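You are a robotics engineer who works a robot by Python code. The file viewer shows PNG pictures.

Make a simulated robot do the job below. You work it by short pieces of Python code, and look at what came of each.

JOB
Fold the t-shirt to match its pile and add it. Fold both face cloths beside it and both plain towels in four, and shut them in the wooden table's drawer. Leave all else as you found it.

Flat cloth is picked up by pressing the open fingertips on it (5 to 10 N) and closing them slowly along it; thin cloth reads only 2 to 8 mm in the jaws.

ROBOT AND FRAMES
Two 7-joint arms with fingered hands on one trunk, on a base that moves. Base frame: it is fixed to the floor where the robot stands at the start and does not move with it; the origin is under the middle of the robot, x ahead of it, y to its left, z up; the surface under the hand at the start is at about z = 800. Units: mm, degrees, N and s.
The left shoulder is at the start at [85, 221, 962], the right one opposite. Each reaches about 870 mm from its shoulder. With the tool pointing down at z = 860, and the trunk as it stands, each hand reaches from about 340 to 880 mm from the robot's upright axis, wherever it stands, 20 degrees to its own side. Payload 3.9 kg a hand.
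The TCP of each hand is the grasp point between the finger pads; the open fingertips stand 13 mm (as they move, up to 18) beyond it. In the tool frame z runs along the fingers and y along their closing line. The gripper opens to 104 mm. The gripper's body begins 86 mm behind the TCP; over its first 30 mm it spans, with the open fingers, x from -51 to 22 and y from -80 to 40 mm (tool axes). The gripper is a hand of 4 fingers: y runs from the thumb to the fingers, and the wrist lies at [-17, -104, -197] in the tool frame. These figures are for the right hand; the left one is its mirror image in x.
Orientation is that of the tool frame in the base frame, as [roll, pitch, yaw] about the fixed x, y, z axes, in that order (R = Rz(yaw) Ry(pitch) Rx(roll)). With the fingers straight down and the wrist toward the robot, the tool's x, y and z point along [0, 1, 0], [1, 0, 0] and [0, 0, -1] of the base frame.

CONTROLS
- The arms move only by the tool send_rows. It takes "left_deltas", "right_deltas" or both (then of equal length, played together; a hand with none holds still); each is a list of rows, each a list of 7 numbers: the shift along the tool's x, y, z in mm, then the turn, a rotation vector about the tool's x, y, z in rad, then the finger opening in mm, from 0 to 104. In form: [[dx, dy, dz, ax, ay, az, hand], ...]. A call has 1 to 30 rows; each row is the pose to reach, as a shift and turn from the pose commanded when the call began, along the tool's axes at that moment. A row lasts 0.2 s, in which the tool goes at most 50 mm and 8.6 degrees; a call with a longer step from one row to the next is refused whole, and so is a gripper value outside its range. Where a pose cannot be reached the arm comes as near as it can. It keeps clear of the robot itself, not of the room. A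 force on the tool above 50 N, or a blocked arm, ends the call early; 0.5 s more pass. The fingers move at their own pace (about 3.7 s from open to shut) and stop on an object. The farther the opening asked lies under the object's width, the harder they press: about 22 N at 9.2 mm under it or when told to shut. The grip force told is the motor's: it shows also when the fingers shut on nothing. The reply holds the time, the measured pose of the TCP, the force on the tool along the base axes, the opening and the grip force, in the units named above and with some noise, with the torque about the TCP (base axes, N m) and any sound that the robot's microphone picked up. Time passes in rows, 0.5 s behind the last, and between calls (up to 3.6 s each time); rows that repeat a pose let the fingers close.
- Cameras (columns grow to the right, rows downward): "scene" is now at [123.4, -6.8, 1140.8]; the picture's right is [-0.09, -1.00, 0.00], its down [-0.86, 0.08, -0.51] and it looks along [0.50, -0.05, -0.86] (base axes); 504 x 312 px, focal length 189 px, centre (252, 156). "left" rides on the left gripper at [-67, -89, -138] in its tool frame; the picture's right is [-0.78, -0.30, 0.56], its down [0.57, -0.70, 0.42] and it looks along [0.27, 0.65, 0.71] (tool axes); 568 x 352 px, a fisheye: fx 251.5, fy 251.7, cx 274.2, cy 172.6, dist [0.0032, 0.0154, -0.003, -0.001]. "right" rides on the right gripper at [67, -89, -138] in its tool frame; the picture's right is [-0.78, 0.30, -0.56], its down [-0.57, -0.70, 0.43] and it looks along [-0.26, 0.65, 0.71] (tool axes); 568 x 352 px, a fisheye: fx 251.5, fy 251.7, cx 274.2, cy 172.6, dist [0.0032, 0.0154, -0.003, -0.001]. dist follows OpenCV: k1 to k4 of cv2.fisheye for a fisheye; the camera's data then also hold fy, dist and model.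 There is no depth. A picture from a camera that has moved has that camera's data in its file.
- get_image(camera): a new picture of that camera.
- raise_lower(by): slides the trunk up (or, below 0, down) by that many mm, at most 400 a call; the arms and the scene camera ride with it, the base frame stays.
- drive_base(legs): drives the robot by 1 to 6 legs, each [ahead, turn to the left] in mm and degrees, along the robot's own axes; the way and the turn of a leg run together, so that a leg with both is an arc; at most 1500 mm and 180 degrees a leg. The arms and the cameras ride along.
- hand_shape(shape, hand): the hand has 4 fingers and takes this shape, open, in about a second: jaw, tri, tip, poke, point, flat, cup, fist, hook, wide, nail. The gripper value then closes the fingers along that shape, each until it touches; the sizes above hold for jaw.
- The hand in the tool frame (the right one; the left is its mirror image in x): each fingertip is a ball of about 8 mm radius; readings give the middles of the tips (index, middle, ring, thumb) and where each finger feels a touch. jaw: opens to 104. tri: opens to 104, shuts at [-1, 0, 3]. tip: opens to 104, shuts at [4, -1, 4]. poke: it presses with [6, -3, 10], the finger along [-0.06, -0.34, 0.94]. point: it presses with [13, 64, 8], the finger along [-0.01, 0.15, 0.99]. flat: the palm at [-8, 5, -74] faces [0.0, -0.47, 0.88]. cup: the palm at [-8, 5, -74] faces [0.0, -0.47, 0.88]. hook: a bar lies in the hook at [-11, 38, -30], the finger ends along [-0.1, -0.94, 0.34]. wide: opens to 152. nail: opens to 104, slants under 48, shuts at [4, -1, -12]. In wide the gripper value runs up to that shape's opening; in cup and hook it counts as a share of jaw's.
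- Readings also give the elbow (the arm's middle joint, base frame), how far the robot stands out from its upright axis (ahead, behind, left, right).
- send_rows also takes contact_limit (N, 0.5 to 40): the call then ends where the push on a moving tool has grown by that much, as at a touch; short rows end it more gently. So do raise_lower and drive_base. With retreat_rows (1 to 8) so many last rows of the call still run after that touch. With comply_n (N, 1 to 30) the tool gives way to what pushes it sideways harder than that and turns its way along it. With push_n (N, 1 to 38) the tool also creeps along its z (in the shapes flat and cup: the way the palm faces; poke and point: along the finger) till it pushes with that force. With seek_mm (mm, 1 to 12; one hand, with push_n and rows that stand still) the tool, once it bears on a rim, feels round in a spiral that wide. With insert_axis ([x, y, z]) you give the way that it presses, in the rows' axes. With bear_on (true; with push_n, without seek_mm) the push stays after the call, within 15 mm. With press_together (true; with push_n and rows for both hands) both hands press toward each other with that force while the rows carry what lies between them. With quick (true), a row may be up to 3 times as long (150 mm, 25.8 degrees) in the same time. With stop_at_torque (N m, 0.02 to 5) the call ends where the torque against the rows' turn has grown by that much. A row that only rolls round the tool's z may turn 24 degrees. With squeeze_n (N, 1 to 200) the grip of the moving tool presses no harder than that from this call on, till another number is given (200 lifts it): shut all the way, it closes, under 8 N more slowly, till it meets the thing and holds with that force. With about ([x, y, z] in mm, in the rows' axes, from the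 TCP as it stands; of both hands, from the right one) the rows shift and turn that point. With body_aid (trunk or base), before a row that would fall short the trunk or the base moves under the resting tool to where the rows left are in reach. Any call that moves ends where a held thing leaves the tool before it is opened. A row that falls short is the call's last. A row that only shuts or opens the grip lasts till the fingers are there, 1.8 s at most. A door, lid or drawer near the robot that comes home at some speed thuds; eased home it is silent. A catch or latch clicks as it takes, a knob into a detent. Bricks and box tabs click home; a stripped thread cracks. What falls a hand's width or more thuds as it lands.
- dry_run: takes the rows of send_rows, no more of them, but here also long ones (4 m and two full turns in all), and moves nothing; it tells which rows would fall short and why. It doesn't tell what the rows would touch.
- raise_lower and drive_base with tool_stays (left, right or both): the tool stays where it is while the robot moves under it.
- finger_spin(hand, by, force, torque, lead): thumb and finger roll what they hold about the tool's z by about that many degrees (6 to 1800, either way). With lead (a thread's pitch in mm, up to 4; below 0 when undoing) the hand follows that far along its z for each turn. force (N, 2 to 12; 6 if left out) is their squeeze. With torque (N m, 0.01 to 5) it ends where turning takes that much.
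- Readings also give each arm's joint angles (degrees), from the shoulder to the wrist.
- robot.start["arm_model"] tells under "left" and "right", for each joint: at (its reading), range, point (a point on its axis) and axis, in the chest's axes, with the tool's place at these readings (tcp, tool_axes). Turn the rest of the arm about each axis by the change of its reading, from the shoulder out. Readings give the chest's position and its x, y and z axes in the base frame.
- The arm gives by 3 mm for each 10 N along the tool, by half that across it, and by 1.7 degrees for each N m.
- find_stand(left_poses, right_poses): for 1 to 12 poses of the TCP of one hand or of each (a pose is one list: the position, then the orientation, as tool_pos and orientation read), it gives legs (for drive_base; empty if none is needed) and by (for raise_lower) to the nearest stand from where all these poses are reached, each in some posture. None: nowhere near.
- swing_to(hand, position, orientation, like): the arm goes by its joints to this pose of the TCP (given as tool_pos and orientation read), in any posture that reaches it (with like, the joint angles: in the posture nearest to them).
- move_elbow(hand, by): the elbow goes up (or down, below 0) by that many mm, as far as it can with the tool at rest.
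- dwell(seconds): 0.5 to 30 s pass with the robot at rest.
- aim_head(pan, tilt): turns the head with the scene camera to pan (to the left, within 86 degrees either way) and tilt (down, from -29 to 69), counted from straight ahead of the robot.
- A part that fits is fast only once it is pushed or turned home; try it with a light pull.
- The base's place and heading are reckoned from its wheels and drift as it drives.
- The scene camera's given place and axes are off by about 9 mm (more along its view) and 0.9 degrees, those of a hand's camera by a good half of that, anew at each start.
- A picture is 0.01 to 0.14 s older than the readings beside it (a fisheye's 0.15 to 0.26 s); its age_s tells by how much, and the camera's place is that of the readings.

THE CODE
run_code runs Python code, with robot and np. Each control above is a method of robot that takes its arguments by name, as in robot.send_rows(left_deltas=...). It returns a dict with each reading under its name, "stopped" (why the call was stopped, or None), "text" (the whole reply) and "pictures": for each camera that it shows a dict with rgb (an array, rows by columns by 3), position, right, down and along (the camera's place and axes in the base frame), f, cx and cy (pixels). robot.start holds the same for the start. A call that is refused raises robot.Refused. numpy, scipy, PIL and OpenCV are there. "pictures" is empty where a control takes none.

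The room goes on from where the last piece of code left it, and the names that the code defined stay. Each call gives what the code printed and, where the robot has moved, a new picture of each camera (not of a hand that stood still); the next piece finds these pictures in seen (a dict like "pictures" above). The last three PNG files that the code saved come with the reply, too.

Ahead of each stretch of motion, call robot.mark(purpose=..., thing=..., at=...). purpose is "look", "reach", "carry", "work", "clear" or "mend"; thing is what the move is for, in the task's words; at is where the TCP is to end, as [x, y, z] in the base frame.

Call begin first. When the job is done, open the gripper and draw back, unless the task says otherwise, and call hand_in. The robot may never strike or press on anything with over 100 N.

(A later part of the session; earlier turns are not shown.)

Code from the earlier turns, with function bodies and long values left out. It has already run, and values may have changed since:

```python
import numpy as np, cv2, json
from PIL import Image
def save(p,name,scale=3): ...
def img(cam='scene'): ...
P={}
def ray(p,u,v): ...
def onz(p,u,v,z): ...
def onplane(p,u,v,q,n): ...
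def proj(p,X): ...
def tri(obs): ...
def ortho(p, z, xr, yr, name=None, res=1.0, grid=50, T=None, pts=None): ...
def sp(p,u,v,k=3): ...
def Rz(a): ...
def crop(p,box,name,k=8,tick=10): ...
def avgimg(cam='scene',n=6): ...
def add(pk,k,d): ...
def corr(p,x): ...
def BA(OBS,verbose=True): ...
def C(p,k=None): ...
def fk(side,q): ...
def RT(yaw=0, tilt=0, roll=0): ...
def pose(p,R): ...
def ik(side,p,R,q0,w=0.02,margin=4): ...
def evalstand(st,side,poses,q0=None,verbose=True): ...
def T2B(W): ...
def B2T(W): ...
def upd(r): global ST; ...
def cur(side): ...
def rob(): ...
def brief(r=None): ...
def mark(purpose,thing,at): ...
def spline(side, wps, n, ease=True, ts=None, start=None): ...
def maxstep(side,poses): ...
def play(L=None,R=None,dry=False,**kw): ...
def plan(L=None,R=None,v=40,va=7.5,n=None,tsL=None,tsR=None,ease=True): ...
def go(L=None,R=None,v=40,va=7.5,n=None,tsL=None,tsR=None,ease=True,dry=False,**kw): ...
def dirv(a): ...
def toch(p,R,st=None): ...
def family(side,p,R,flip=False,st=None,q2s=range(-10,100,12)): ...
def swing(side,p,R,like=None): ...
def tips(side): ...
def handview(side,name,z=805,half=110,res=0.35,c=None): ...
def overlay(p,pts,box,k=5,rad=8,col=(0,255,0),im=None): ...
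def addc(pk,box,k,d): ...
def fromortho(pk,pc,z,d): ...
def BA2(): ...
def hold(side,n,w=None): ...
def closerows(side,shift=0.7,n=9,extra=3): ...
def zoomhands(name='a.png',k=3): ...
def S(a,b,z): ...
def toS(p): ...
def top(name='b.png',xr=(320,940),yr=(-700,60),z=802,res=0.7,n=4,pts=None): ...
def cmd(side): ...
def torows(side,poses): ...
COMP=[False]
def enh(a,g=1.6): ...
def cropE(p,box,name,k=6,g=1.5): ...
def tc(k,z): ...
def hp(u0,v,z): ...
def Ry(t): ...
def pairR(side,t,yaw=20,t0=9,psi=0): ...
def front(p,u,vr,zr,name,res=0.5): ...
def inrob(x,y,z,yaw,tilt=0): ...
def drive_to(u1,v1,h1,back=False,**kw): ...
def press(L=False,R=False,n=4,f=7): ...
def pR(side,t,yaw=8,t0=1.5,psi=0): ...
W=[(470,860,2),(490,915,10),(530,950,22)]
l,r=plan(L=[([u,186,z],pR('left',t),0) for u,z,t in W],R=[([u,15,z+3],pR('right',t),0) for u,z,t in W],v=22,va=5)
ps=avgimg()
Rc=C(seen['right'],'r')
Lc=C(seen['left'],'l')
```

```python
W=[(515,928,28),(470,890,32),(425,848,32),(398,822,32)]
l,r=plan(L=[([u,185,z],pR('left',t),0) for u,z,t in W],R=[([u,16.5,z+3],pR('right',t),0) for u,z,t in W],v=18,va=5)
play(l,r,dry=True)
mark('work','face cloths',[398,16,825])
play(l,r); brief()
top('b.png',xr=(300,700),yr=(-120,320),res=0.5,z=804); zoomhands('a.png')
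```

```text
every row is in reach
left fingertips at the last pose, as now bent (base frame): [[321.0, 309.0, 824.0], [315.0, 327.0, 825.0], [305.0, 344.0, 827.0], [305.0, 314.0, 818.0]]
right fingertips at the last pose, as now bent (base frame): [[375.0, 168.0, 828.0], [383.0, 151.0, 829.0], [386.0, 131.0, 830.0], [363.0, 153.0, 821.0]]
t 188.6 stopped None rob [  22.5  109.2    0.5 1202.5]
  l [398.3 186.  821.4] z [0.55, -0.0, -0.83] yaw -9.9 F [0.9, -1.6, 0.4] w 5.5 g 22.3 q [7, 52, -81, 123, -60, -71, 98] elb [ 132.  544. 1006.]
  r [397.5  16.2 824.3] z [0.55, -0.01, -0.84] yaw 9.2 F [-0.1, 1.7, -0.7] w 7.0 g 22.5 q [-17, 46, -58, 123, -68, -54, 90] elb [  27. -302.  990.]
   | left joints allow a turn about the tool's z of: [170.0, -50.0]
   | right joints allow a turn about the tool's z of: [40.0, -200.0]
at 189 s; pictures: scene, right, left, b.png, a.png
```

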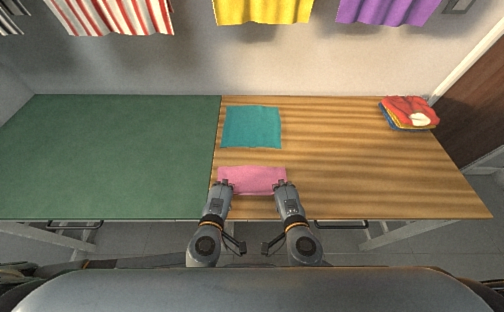

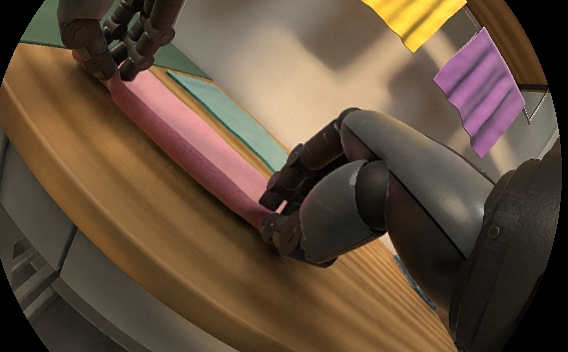

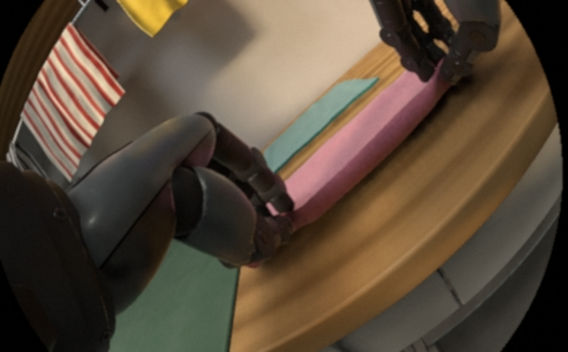

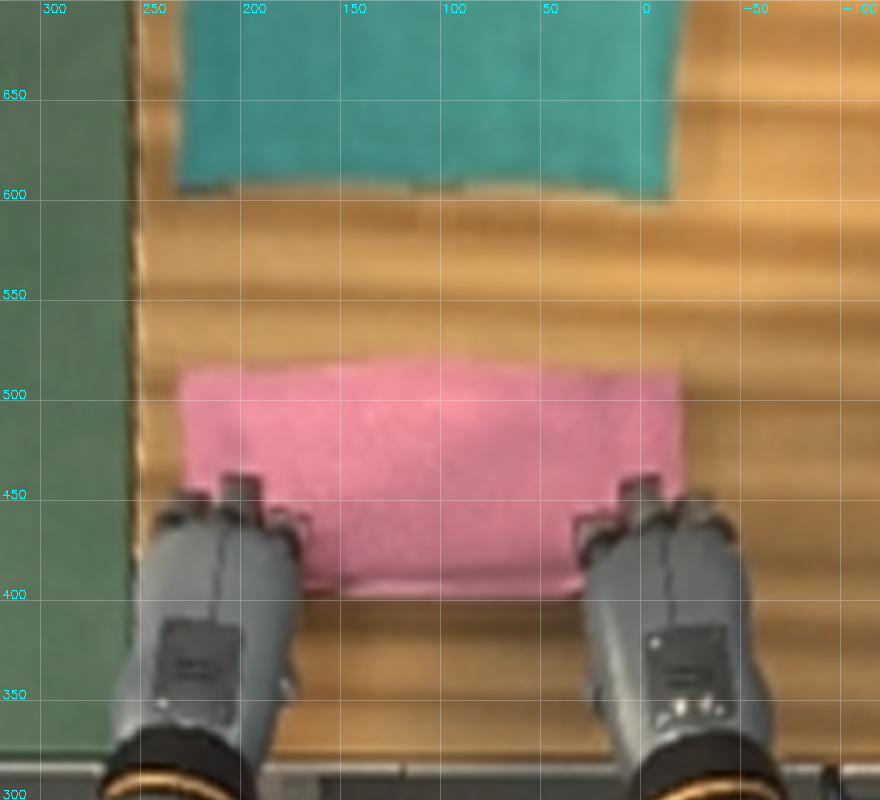

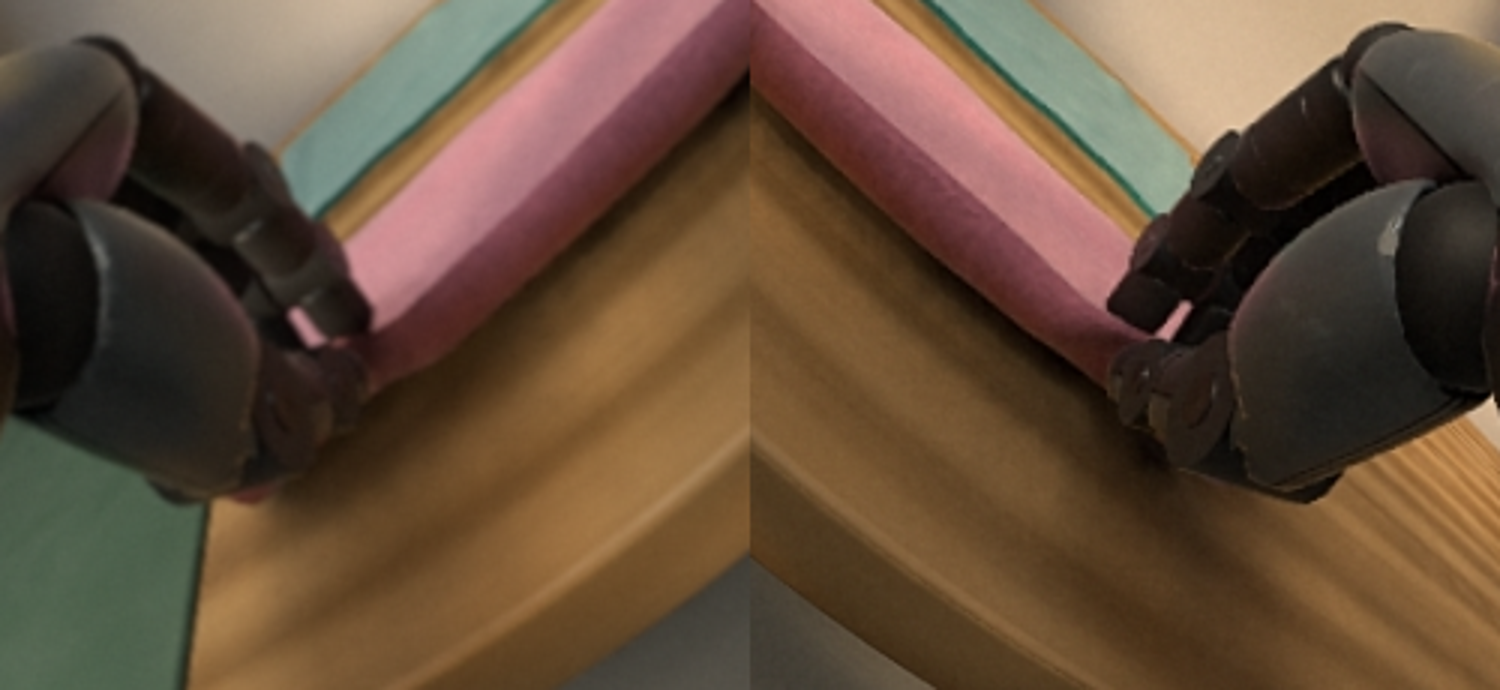

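```python
mark('clear','face cloths',[388,16,835])
go(L=[([396,186,826],pR('left',28),16),([388,186,834],pR('left',24),20)],R=[([396,16,829],pR('right',28),18),([388,16,837],pR('right',24),22)],n=5,tsL=[.6,1],tsR=[.6,1],ease=False)
l,r=plan(L=[([410,186,872],pR('left',16),28),([560,186,895],pR('left',6),34),([728,187,880],RT(-8,2),36)],R=[([410,16,875],pR('right',16),28),([560,16,898],pR('right',6),34),([728,17,883],RT(8,1),36)],v=42)
mark('reach','face cloths',[728,17,883])
play(l,r); brief()
pr_=avgimg('right',3); pl_=avgimg('left',3)
a=ortho(C(pl_,'l'),800,(560,900),(-60,280),None,T=T2B,res=0.5,grid=20,pts=tips('left')); b=ortho(C(pr_,'r'),803,(560,900),(-60,280),None,T=T2B,res=0.5,grid=20,pts=tips('right'))
Image.fromarray(np.hstack([a,b])).save('a.png')
top('b.png',xr=(300,700),yr=(-120,320),res=0.5,z=804);
```

```text
t 193.8 stopped None rob [  22.5  109.2    0.5 1201.7]
  l [728.3 188.9 879.2] z [0.04, -0.0, -1.0] yaw -7.9 F [0.0, 0.1, 0.1] w 34.4 g 0.1 q [52, 33, -57, 81, 32, -60, 51] elb [ 342.  434. 1071.]
  r [728.4  15.6 884.1] z [0.02, 0.0, -1.0] yaw 8.0 F [0.2, -0.3, -0.6] w 36.3 g 0.2 q [43, 25, -39, 80, 23, -67, 38] elb [ 322. -188. 1026.]
   | left joints allow a turn about the tool's z of: [80.0, -30.0]
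   | right joints allow a turn about the tool's z of: [30.0, -80.0]
at 194 s; pictures: scene, right, left, a.png, b.png
```

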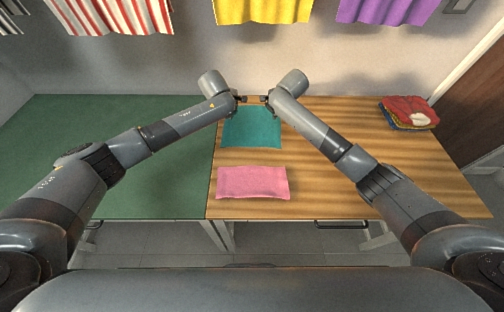

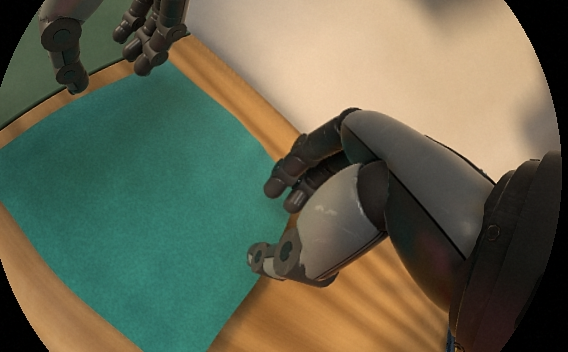

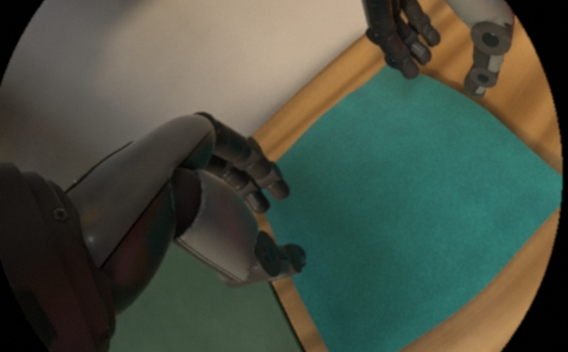

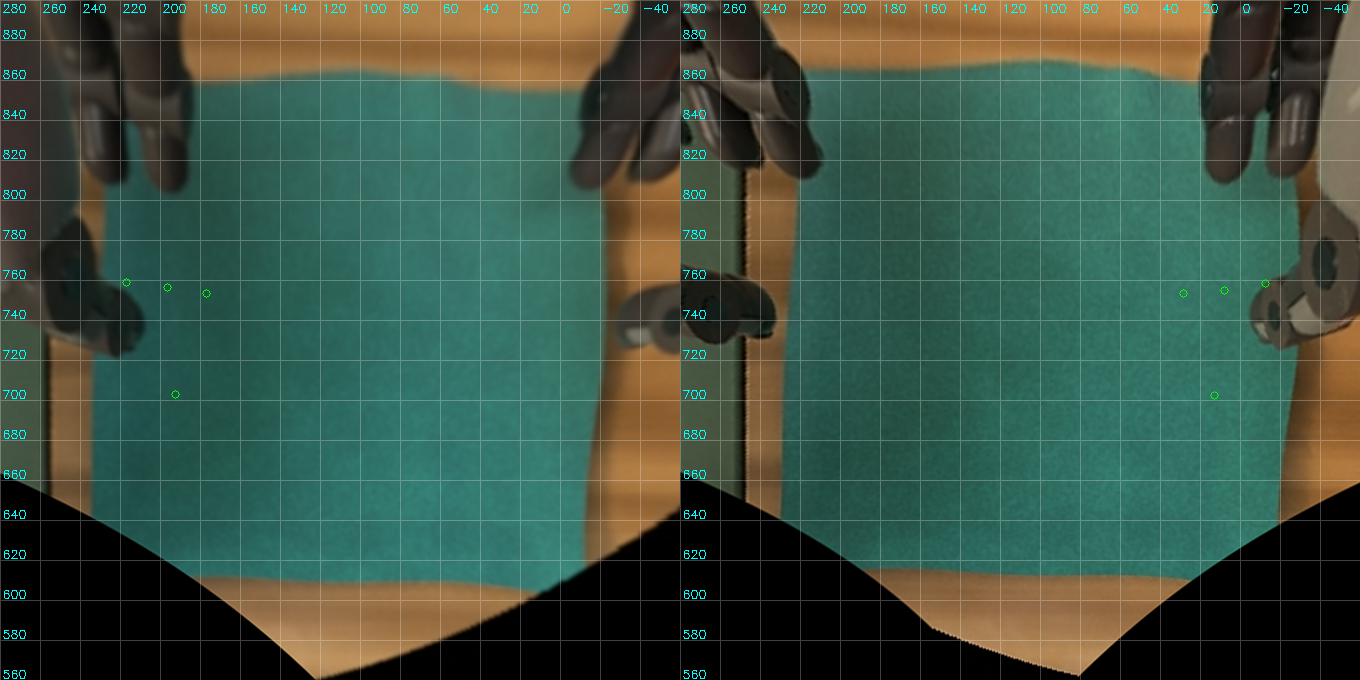

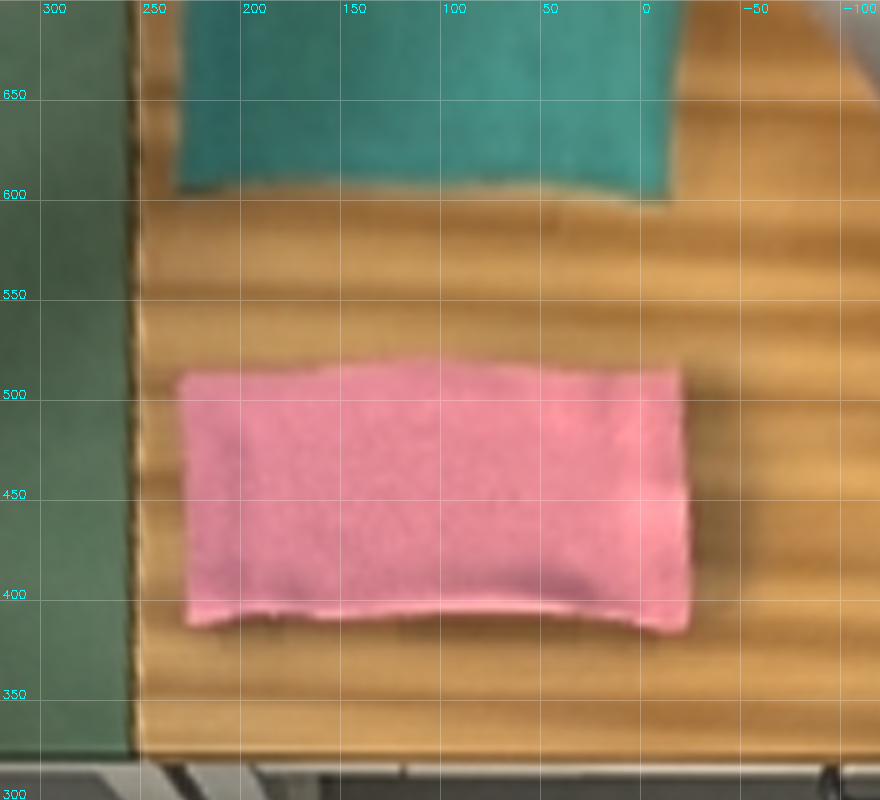

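```python
mark('reach','face cloths',[734,18,815])
go(L=[([735.5,188,816],RT(-8,2),37)],R=[([734,18,819],RT(8,1),37)],v=20)
press(True,True,4,7); brief()
mark('work','face cloths',[734,18,814])
play(closerows('left',-0.15,8),closerows('right',-0.15,8),push_n=7); brief()
pr_=avgimg('right',2); pl_=avgimg('left',2)
top('b.png',xr=(560,940),yr=(-120,320),res=0.5); zoomhands('a.png')
```

```text
t 196.9 stopped None rob [  22.5  109.2    0.5 1202. ]
  l [735.2 187.6 812.5] z [0.04, -0.0, -1.0] yaw -8.0 F [0.1, 0.9, 5.6] w 35.5 g 0.1 q [50, 28, -60, 70, 28, -52, 51] elb [ 338.  409. 1049.]
  r [734.   18.3 816.8] z [0.02, 0.01, -1.0] yaw 8.0 F [-0.1, -0.5, 6.5] w 37.7 g 0.1 q [42, 21, -42, 69, 21, -57, 38] elb [ 318. -169. 1015.]
   | left_mean force: [0.1, 0.62, 2.46]
   | right_mean force: [0.25, -0.64, 3.9]
   | left joints allow a turn about the tool's z of: [60.0, -30.0]
   | right joints allow a turn about the tool's z of: [30.0, -60.0]
t 200.6 stopped None rob [  22.5  109.3    0.5 1201.9]
  l [733.9 186.4 810.8] z [0.04, -0.01, -1.0] yaw -8.2 F [2.3, -0.8, 7.2] w 8.5 g 21.7 q [49, 28, -60, 70, 27, -51, 51] elb [ 336.  410. 1047.]
  r [732.1  19.5 815.8] z [0.03, 0.01, -1.0] yaw 8.1 F [1.1, 2.0, 7.6] w 7.8 g 22.1 q [41, 21, -42, 70, 20, -57, 38] elb [ 315. -170. 1012.]
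   | left_mean force: [2.4, -0.73, 6.84]
   | right_mean force: [1.07, 1.94, 7.74]
   | left joints allow a turn about the tool's z of: [60.0, -30.0]
   | right joints allow a turn about the tool's z of: [30.0, -60.0]
at 201 s; pictures: scene, right, left, b.png, a.png
```

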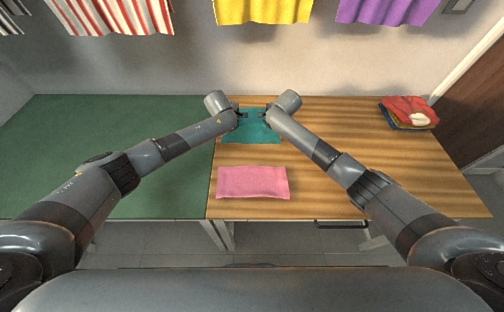

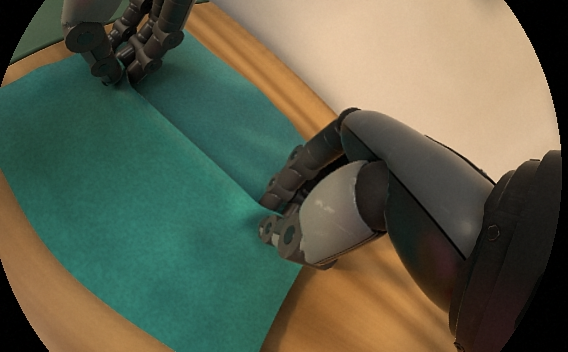

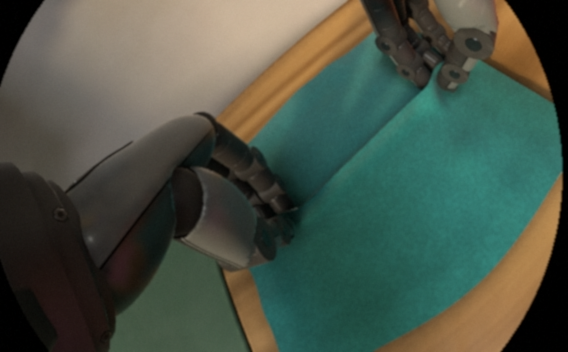

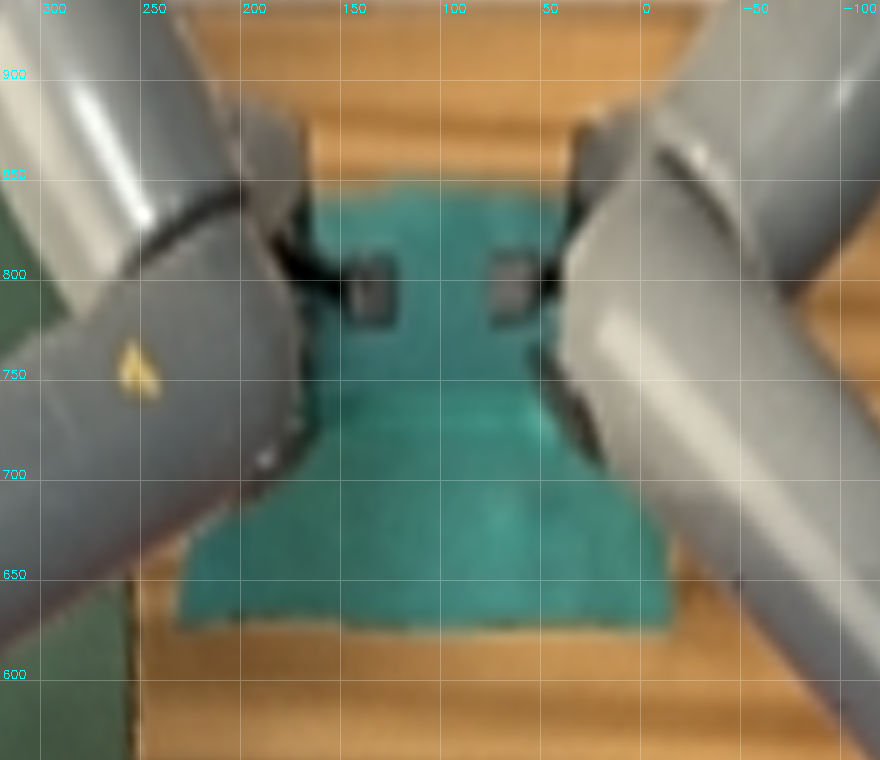

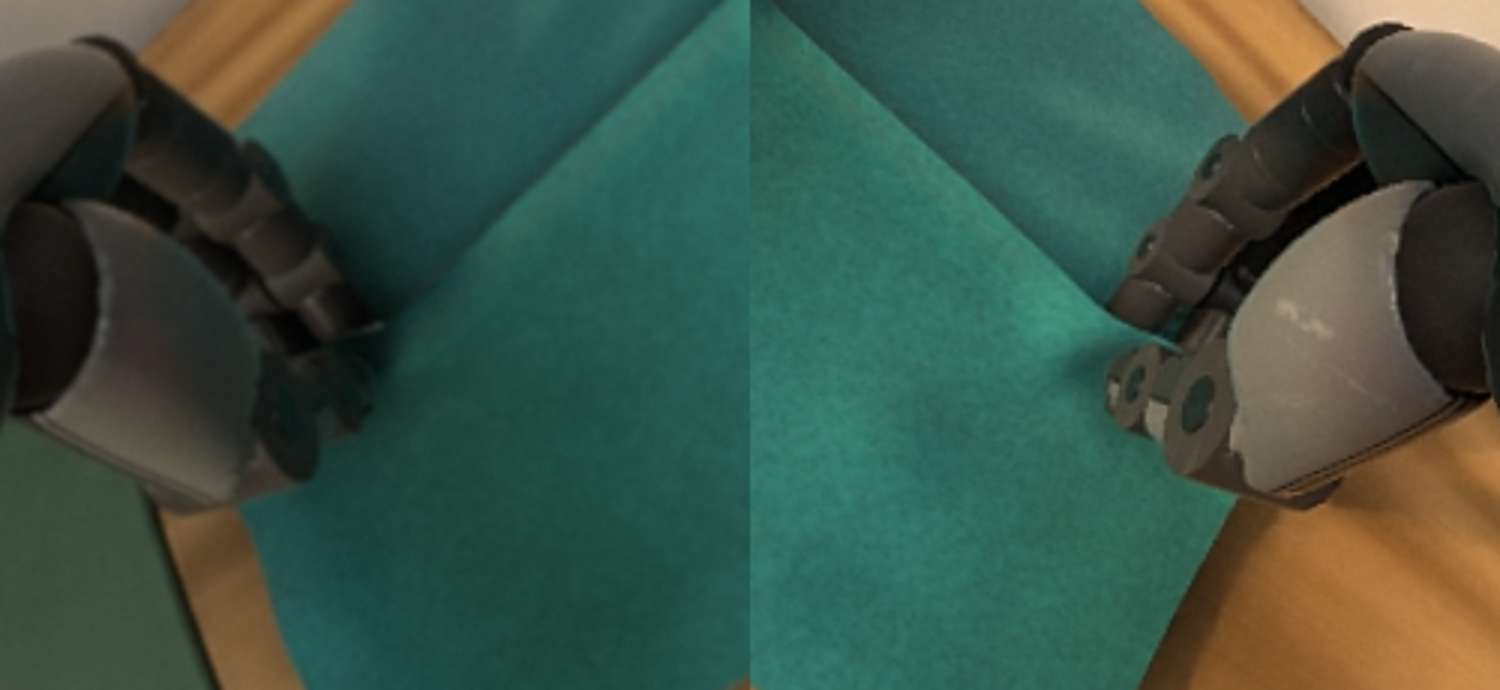

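```python
COMP[0]=True
W=[(732,860,2),(728,915,12),(722,948,24),(700,926,30),(658,890,32),(615,848,34),(588,821,34)]
l,r=plan(L=[([u,186.5,z],pR('left',t),0) for u,z,t in W],R=[([u-1,19,z+3],pR('right',t),0) for u,z,t in W],v=21,va=5)
print(len(l)); play(l,r,dry=True)
mark('work','face cloths',[587,19,824])
play(l,r); brief(); COMP[0]=False
top('b.png',xr=(350,800),yr=(-120,320),res=0.5,z=804); zoomhands('a.png')
```

```text
25
every row is in reach
left fingertips at the last pose, as now bent (base frame): [[498.0, 376.0, 823.0], [492.0, 394.0, 824.0], [484.0, 412.0, 826.0], [481.0, 379.0, 817.0]]
right fingertips at the last pose, as now bent (base frame): [[549.0, 235.0, 826.0], [557.0, 218.0, 828.0], [562.0, 199.0, 829.0], [539.0, 221.0, 819.0]]
t 206.1 stopped None rob [  22.5  109.2    0.5 1202.4]
  l [587.5 186.4 820.1] z [0.57, -0.0, -0.82] yaw -9.6 F [0.9, -1.7, 0.5] w 5.2 g 22.5 q [16, 39, -60, 101, -45, -51, 90] elb [190. 490. 977.]
  r [586.2  17.8 823.1] z [0.57, -0.01, -0.82] yaw 9.8 F [0.2, 2.0, -0.9] w 6.3 g 21.8 q [2, 28, -43, 102, -48, -40, 72] elb [ 124. -228.  937.]
   | left joints allow a turn about the tool's z of: [250.0, -40.0]
   | right joints allow a turn about the tool's z of: [40.0, -260.0]
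at 206 s; pictures: scene, right, left, b.png, a.png
```

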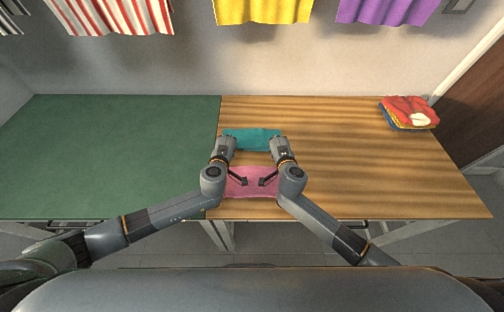

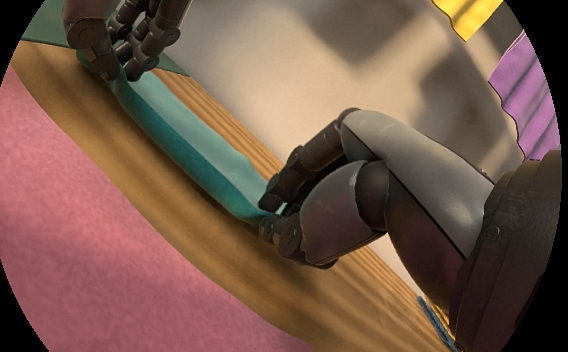

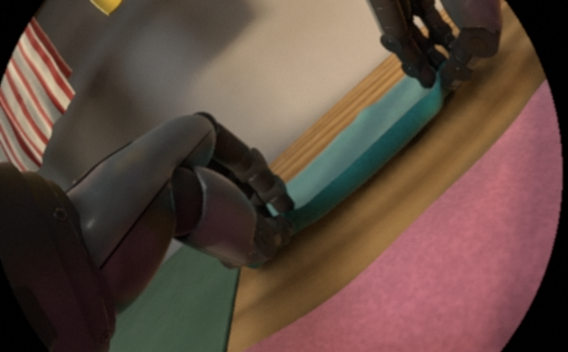

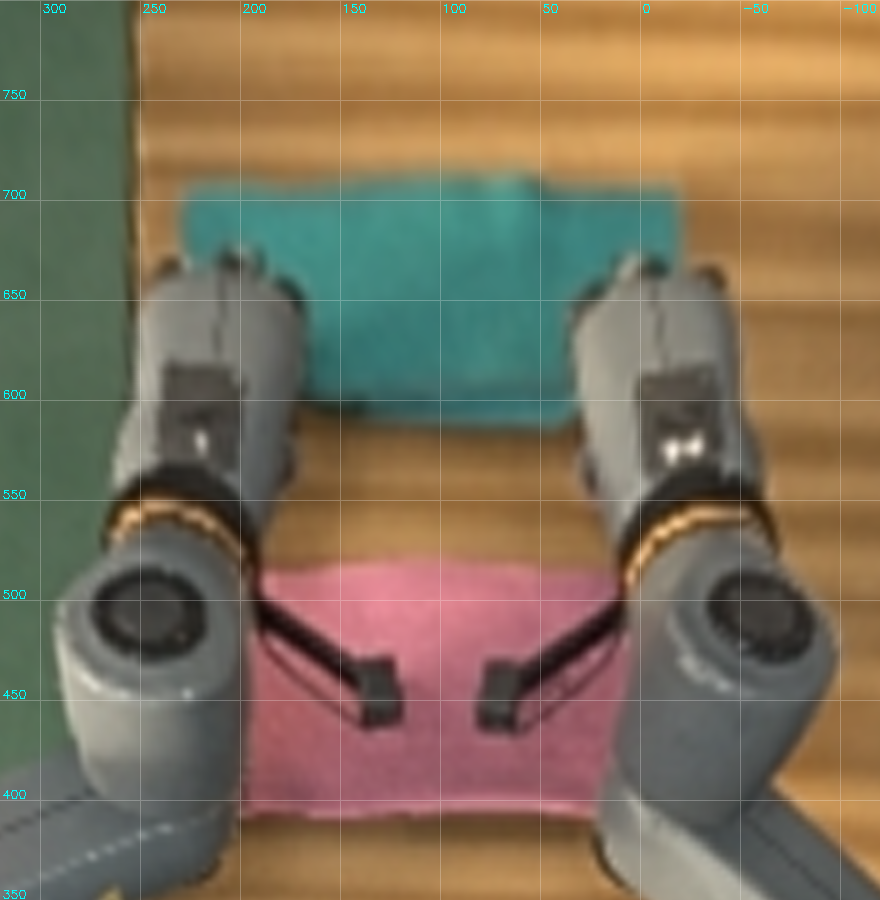

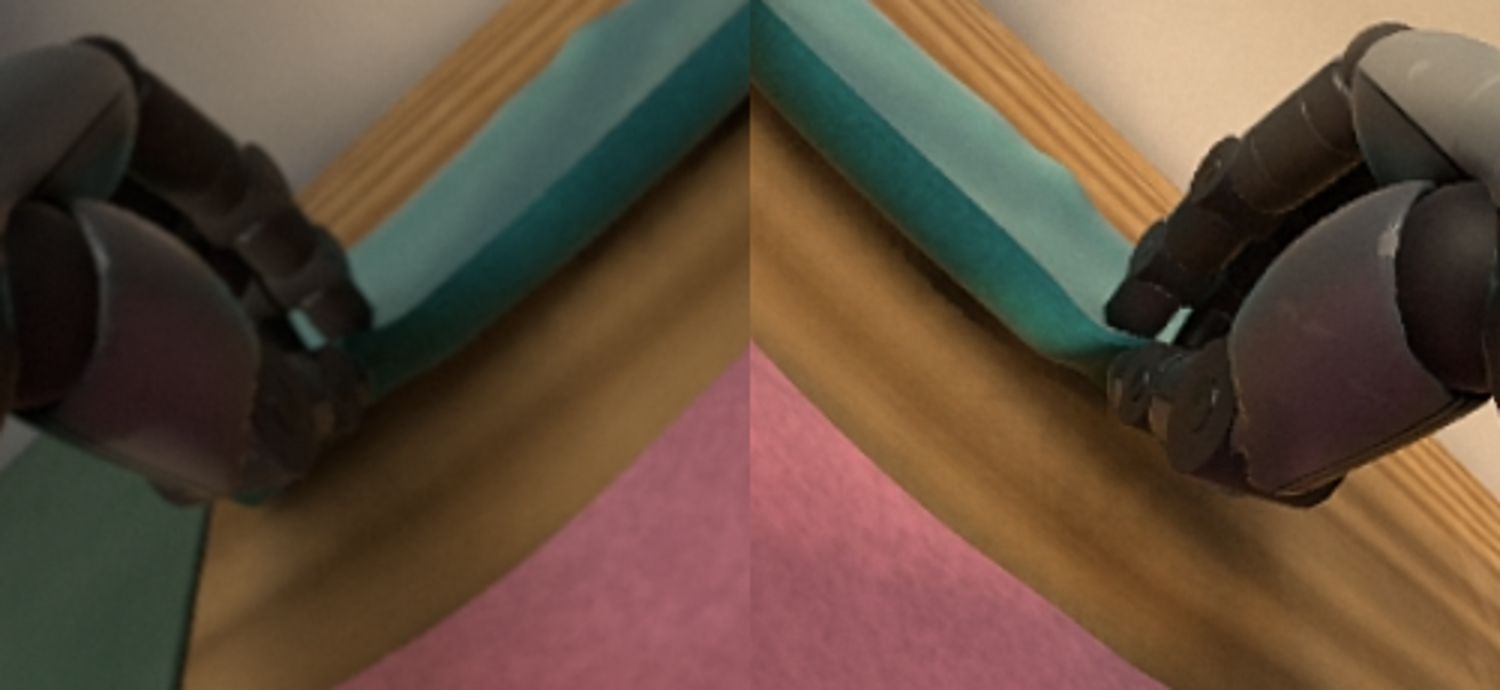

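```python
mark('clear','face cloths',[578,18,837])
go(L=[([586,186.5,825],pR('left',30),16),([578,186.5,833],pR('left',26),20)],R=[([585,18,828],pR('right',30),18),([577,18,836],pR('right',26),22)],n=5,tsL=[.6,1],tsR=[.6,1],ease=False)
l,r=plan(L=[([590,190,875],RT(-20,18),28),([628,150,890],RT(-60,6),36),([642,103,872],RT(-90,2),42)],R=[([555,12,880],RT(20,18),30),([480,50,885],RT(60,6),38),([448,102,872],RT(90,1),42)],v=30,va=7.5)
play(l,r,dry=True)
mark('reach','face cloths',[448,102,872])
play(l,r); brief()
pr_=avgimg('right',3); pl_=avgimg('left',3)
a=ortho(C(pl_,'l'),803,(480,780),(-60,280),None,T=T2B,res=0.5,grid=20,pts=tips('left')); b=ortho(C(pr_,'r'),806,(300,600),(-60,280),None,T=T2B,res=0.5,grid=20,pts=tips('right'))
Image.fromarray(np.hstack([a,b])).save('a.png')
top('b.png',xr=(350,800),yr=(-120,320),res=0.5,z=804);
```

```text
every row is in reach
left fingertips at the last pose, as now bent (base frame): [[564.0, 302.0, 868.0], [582.0, 308.0, 868.0], [601.0, 316.0, 872.0], [559.0, 339.0, 867.0]]
right fingertips at the last pose, as now bent (base frame): [[370.0, 267.0, 869.0], [387.0, 274.0, 869.0], [406.0, 282.0, 872.0], [391.0, 234.0, 869.0]]
t 211.3 stopped None rob [  22.5  109.2    0.5 1203.1]
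  l [642.3 102.8 871.8] z [-0.0, -0.03, -1.0] yaw -90.0 F [0.0, 0.2, 0.0] w 40.0 g 0.1 q [70, 35, -71, 72, 109, -54, -52] elb [ 381.  414. 1149.]
  r [448.1 101.8 872.5] z [-0.0, 0.02, -1.0] yaw 89.8 F [0.4, -0.5, -0.7] w 40.7 g 0.1 q [44, 55, -62, 125, 76, -53, -20] elb [ 289. -310. 1098.]
   | left joints allow a turn about the tool's z of: [30.0, -30.0]
   | right joints allow a turn about the tool's z of: [130.0, -180.0]
at 211 s; pictures: scene, right, left, a.png, b.png
```

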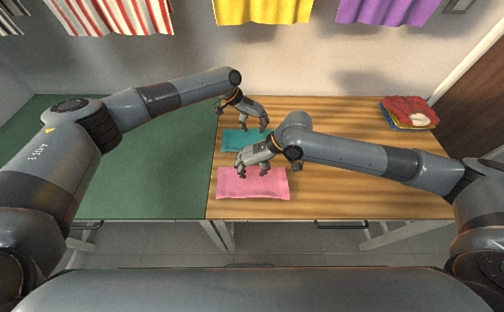

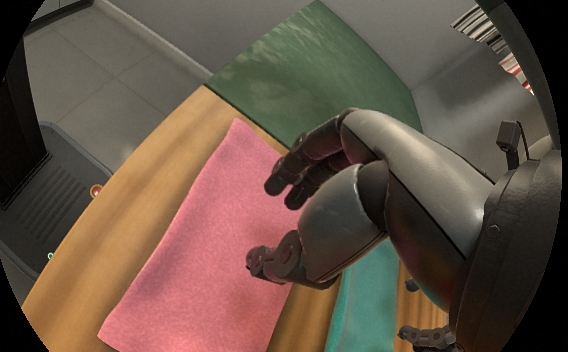

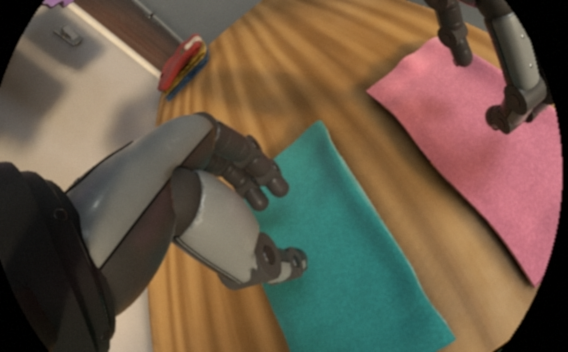

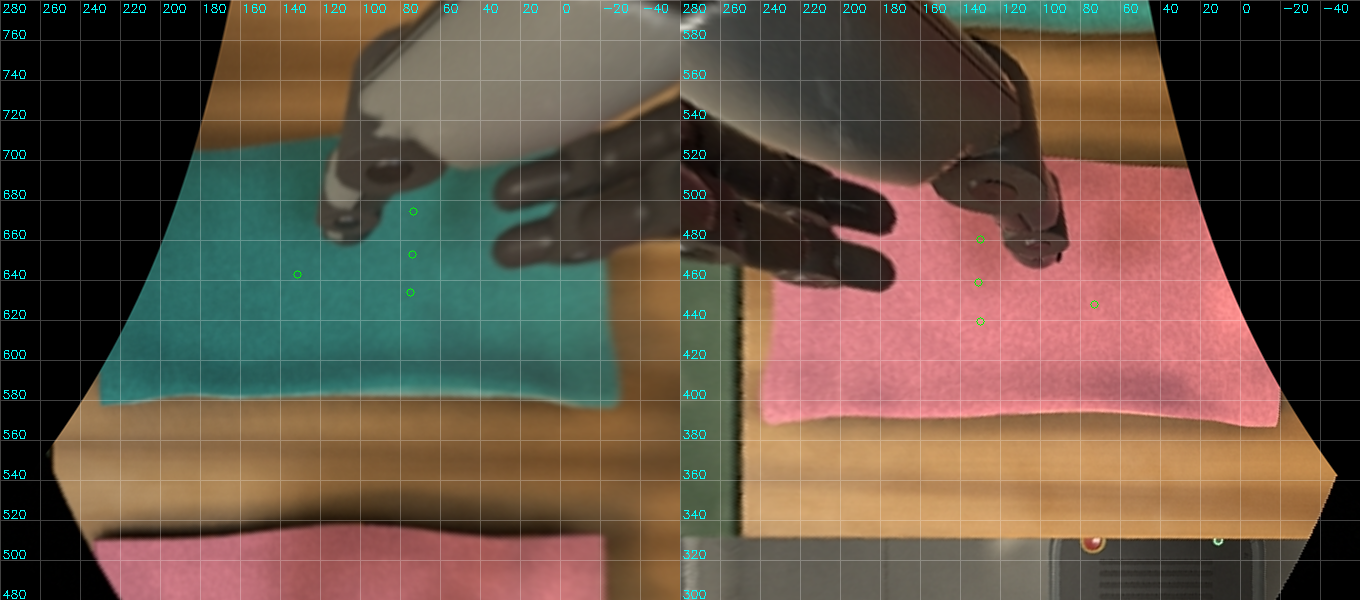

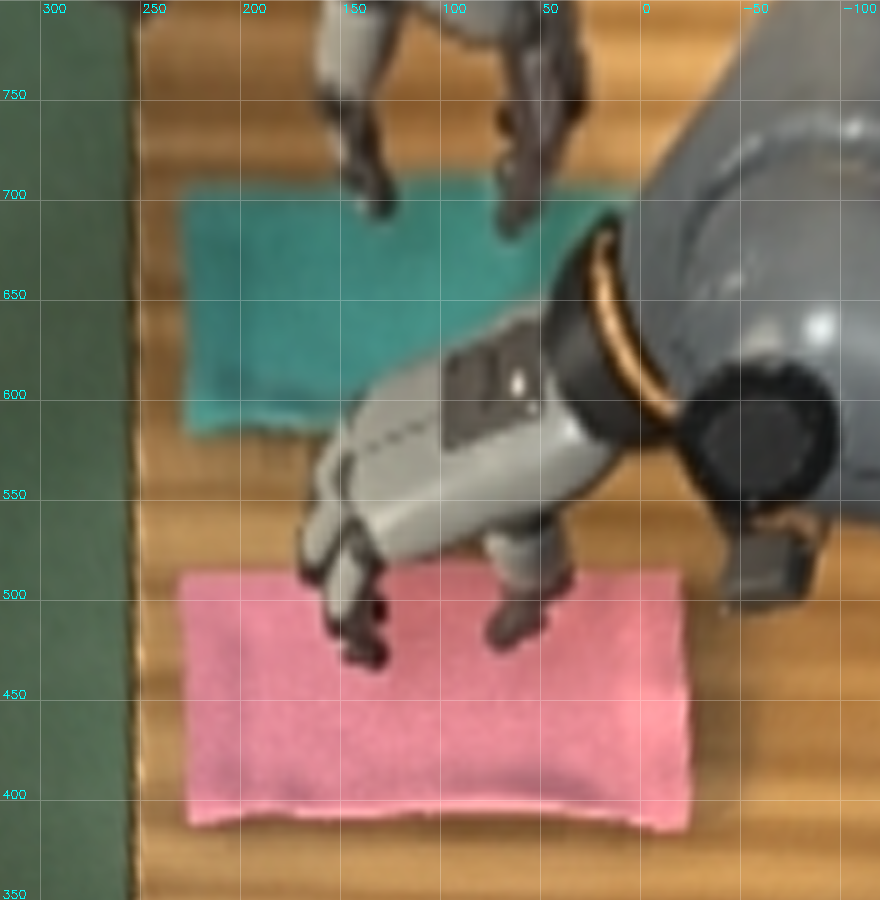

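```python
P['r10']=pr_
mark('reach','face cloths',[452,105,817])
go(L=[([642,103,819],RT(-90,2),44)],R=[([452,105.5,822],RT(90,1),44)],v=20)
press(True,True,4,8); brief()
mark('work','face cloths',[452,105,816])
play(closerows('left',-0.15,10),closerows('right',-0.15,10),push_n=8); brief()
top('b.png',xr=(350,800),yr=(-120,320),res=0.5,z=804); zoomhands('a.png')
```

```text
t 213.7 stopped None rob [  22.5  109.2    0.5 1203.4]
  l [641.8 102.5 815.7] z [0.0, -0.03, -1.0] yaw -89.9 F [0.0, 0.6, 6.7] w 43.7 g 0.0 q [66, 29, -71, 64, 107, -53, -58] elb [ 377.  394. 1118.]
  r [451.5 106.5 819.9] z [0.0, 0.02, -1.0] yaw 90.3 F [0.7, -0.4, 7.8] w 42.5 g 0.0 q [41, 51, -66, 118, 72, -49, -24] elb [ 286. -297. 1074.]
   | left_mean force: [0.15, 0.54, 4.5]
   | right_mean force: [0.59, -0.53, 5.63]
   | left joints allow a turn about the tool's z of: [20.0, -20.0]
   | right joints allow a turn about the tool's z of: [140.0, -100.0]
t 218.6 stopped None rob [  22.5  109.2    0.5 1203.3]
  l [641.8 103.6 814.7] z [0.0, -0.04, -1.0] yaw -89.9 F [0.9, -2.0, 8.7] w 10.4 g 21.7 q [65, 29, -71, 64, 107, -53, -58] elb [ 376.  395. 1117.]
  r [451.1 105.3 818.6] z [0.0, 0.03, -1.0] yaw 90.3 F [-0.7, 1.8, 7.3] w 11.5 g 22.2 q [41, 51, -66, 118, 73, -49, -25] elb [ 284. -299. 1073.]
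   | left_mean force: [0.83, -1.68, 8.67]
   | right_mean force: [0.14, 2.0, 8.19]
   | left joints allow a turn about the tool's z of: [20.0, -20.0]
   | right joints allow a turn about the tool's z of: [140.0, -180.0]
at 219 s; pictures: scene, right, left, b.png, a.png
```

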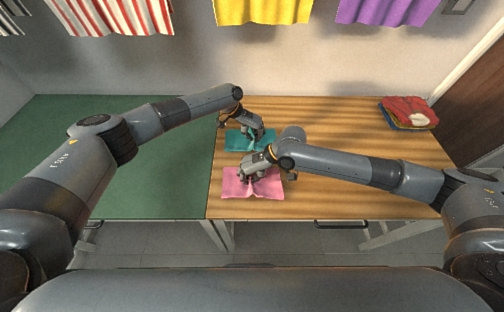

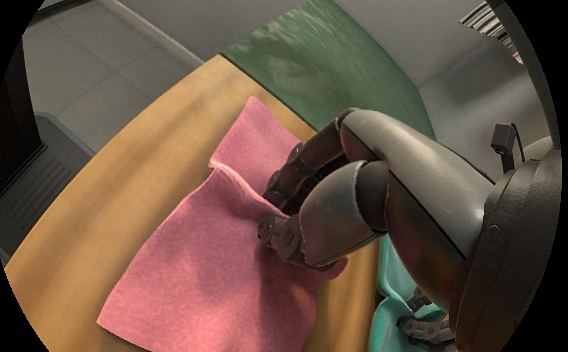

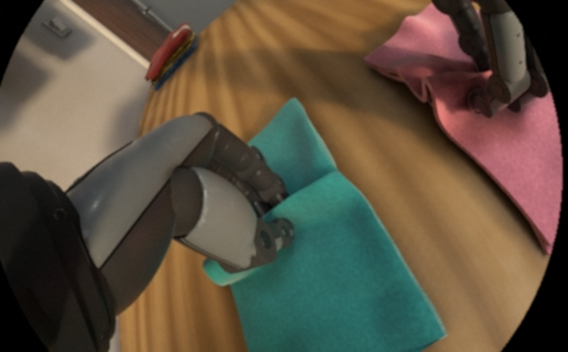

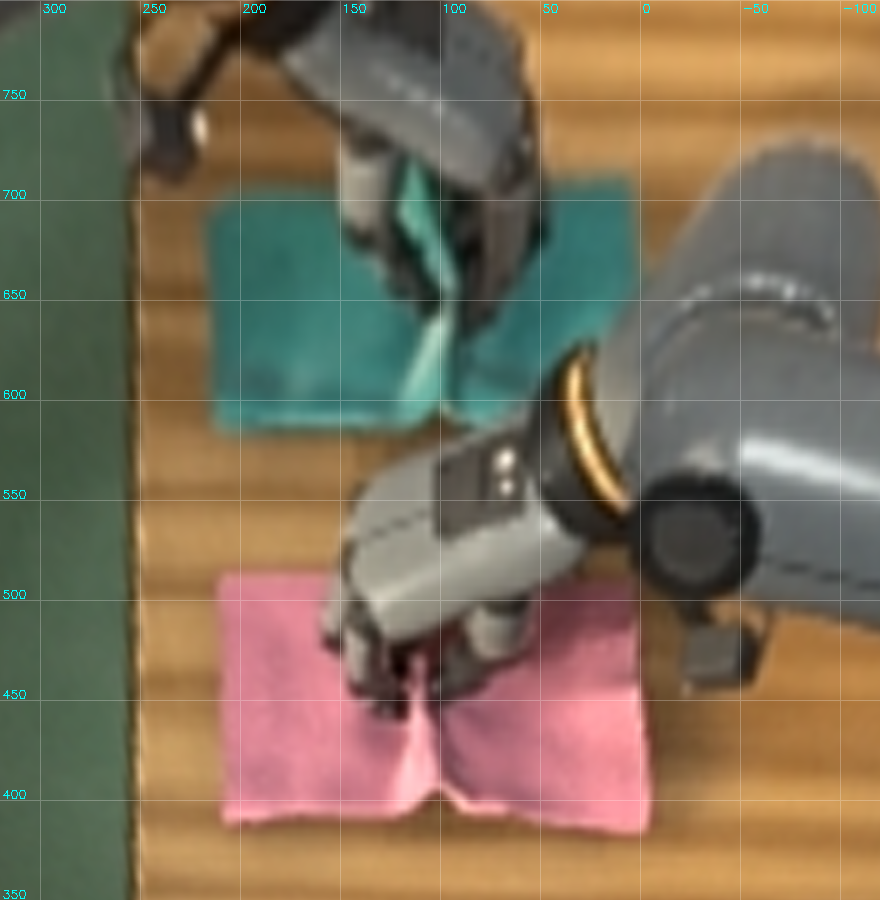

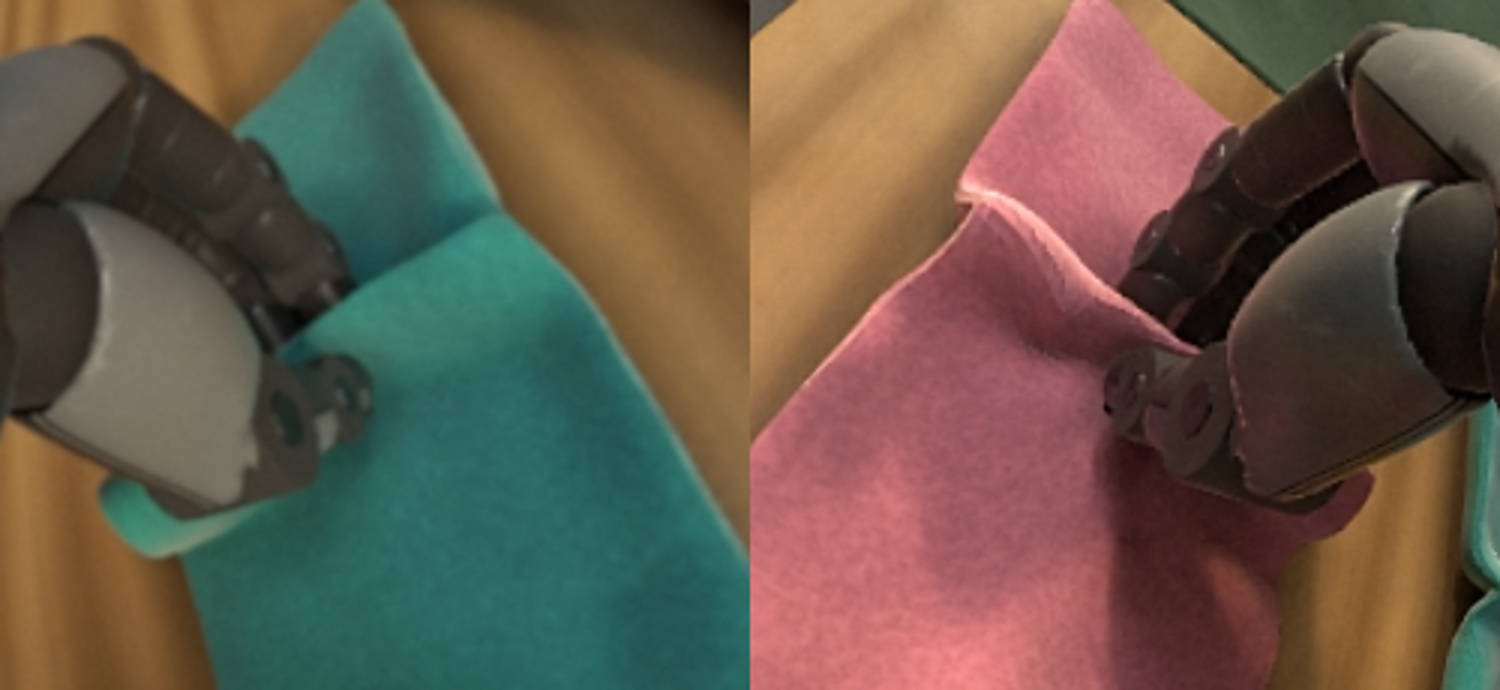

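```python
COMP[0]=True
l,r=plan(L=[([642,104,870],RT(-90,2),0),([638,112,940],RT(-84,4),0),([590,165,958],RT(-45,12),0),([525,190,950],RT(-6,24),0)],
         R=[([451,105,873],RT(90,1),0),([455,98,943],RT(84,4),0),([485,50,960],RT(45,12),0),([525,28,953],RT(6,24),0)],v=24,va=7,tsL=[.18,.42,.72,1],tsR=[.18,.42,.72,1])
print(len(l)); play(l,r,dry=True)
mark('work','face cloths',[525,28,953])
play(l,r); brief(); COMP[0]=False
ps=avgimg(); cropE(ps,(180,90,320,220),'a.png',7,1.1); zoomhands('b.png')
```

```text
25
every row is in reach
left fingertips at the last pose, as now bent (base frame): [[439.0, 359.0, 950.0], [436.0, 378.0, 951.0], [426.0, 395.0, 952.0], [420.0, 362.0, 946.0]]
right fingertips at the last pose, as now bent (base frame): [[492.0, 224.0, 955.0], [501.0, 207.0, 955.0], [505.0, 187.0, 956.0], [478.0, 209.0, 949.0]]
t 224.1 stopped None rob [  22.5  109.2    0.5 1202.4]
  l [525.6 191.7 948.9] z [0.4, -0.04, -0.92] yaw -6.1 F [0.2, 0.4, -0.3] w 3.7 g 22.9 q [34, 60, -68, 135, -10, -74, 86] elb [ 242.  555. 1080.]
  r [525.3  27.5 953.1] z [0.4, 0.03, -0.91] yaw 6.2 F [0.6, -0.3, -0.9] w 7.8 g 21.4 q [16, 46, -52, 134, -15, -74, 67] elb [ 192. -299. 1000.]
   | left joints allow a turn about the tool's z of: [80.0, -40.0]
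   | right joints allow a turn about the tool's z of: [30.0, -320.0]
at 226 s; pictures: scene, right, left, a.png, b.png
```

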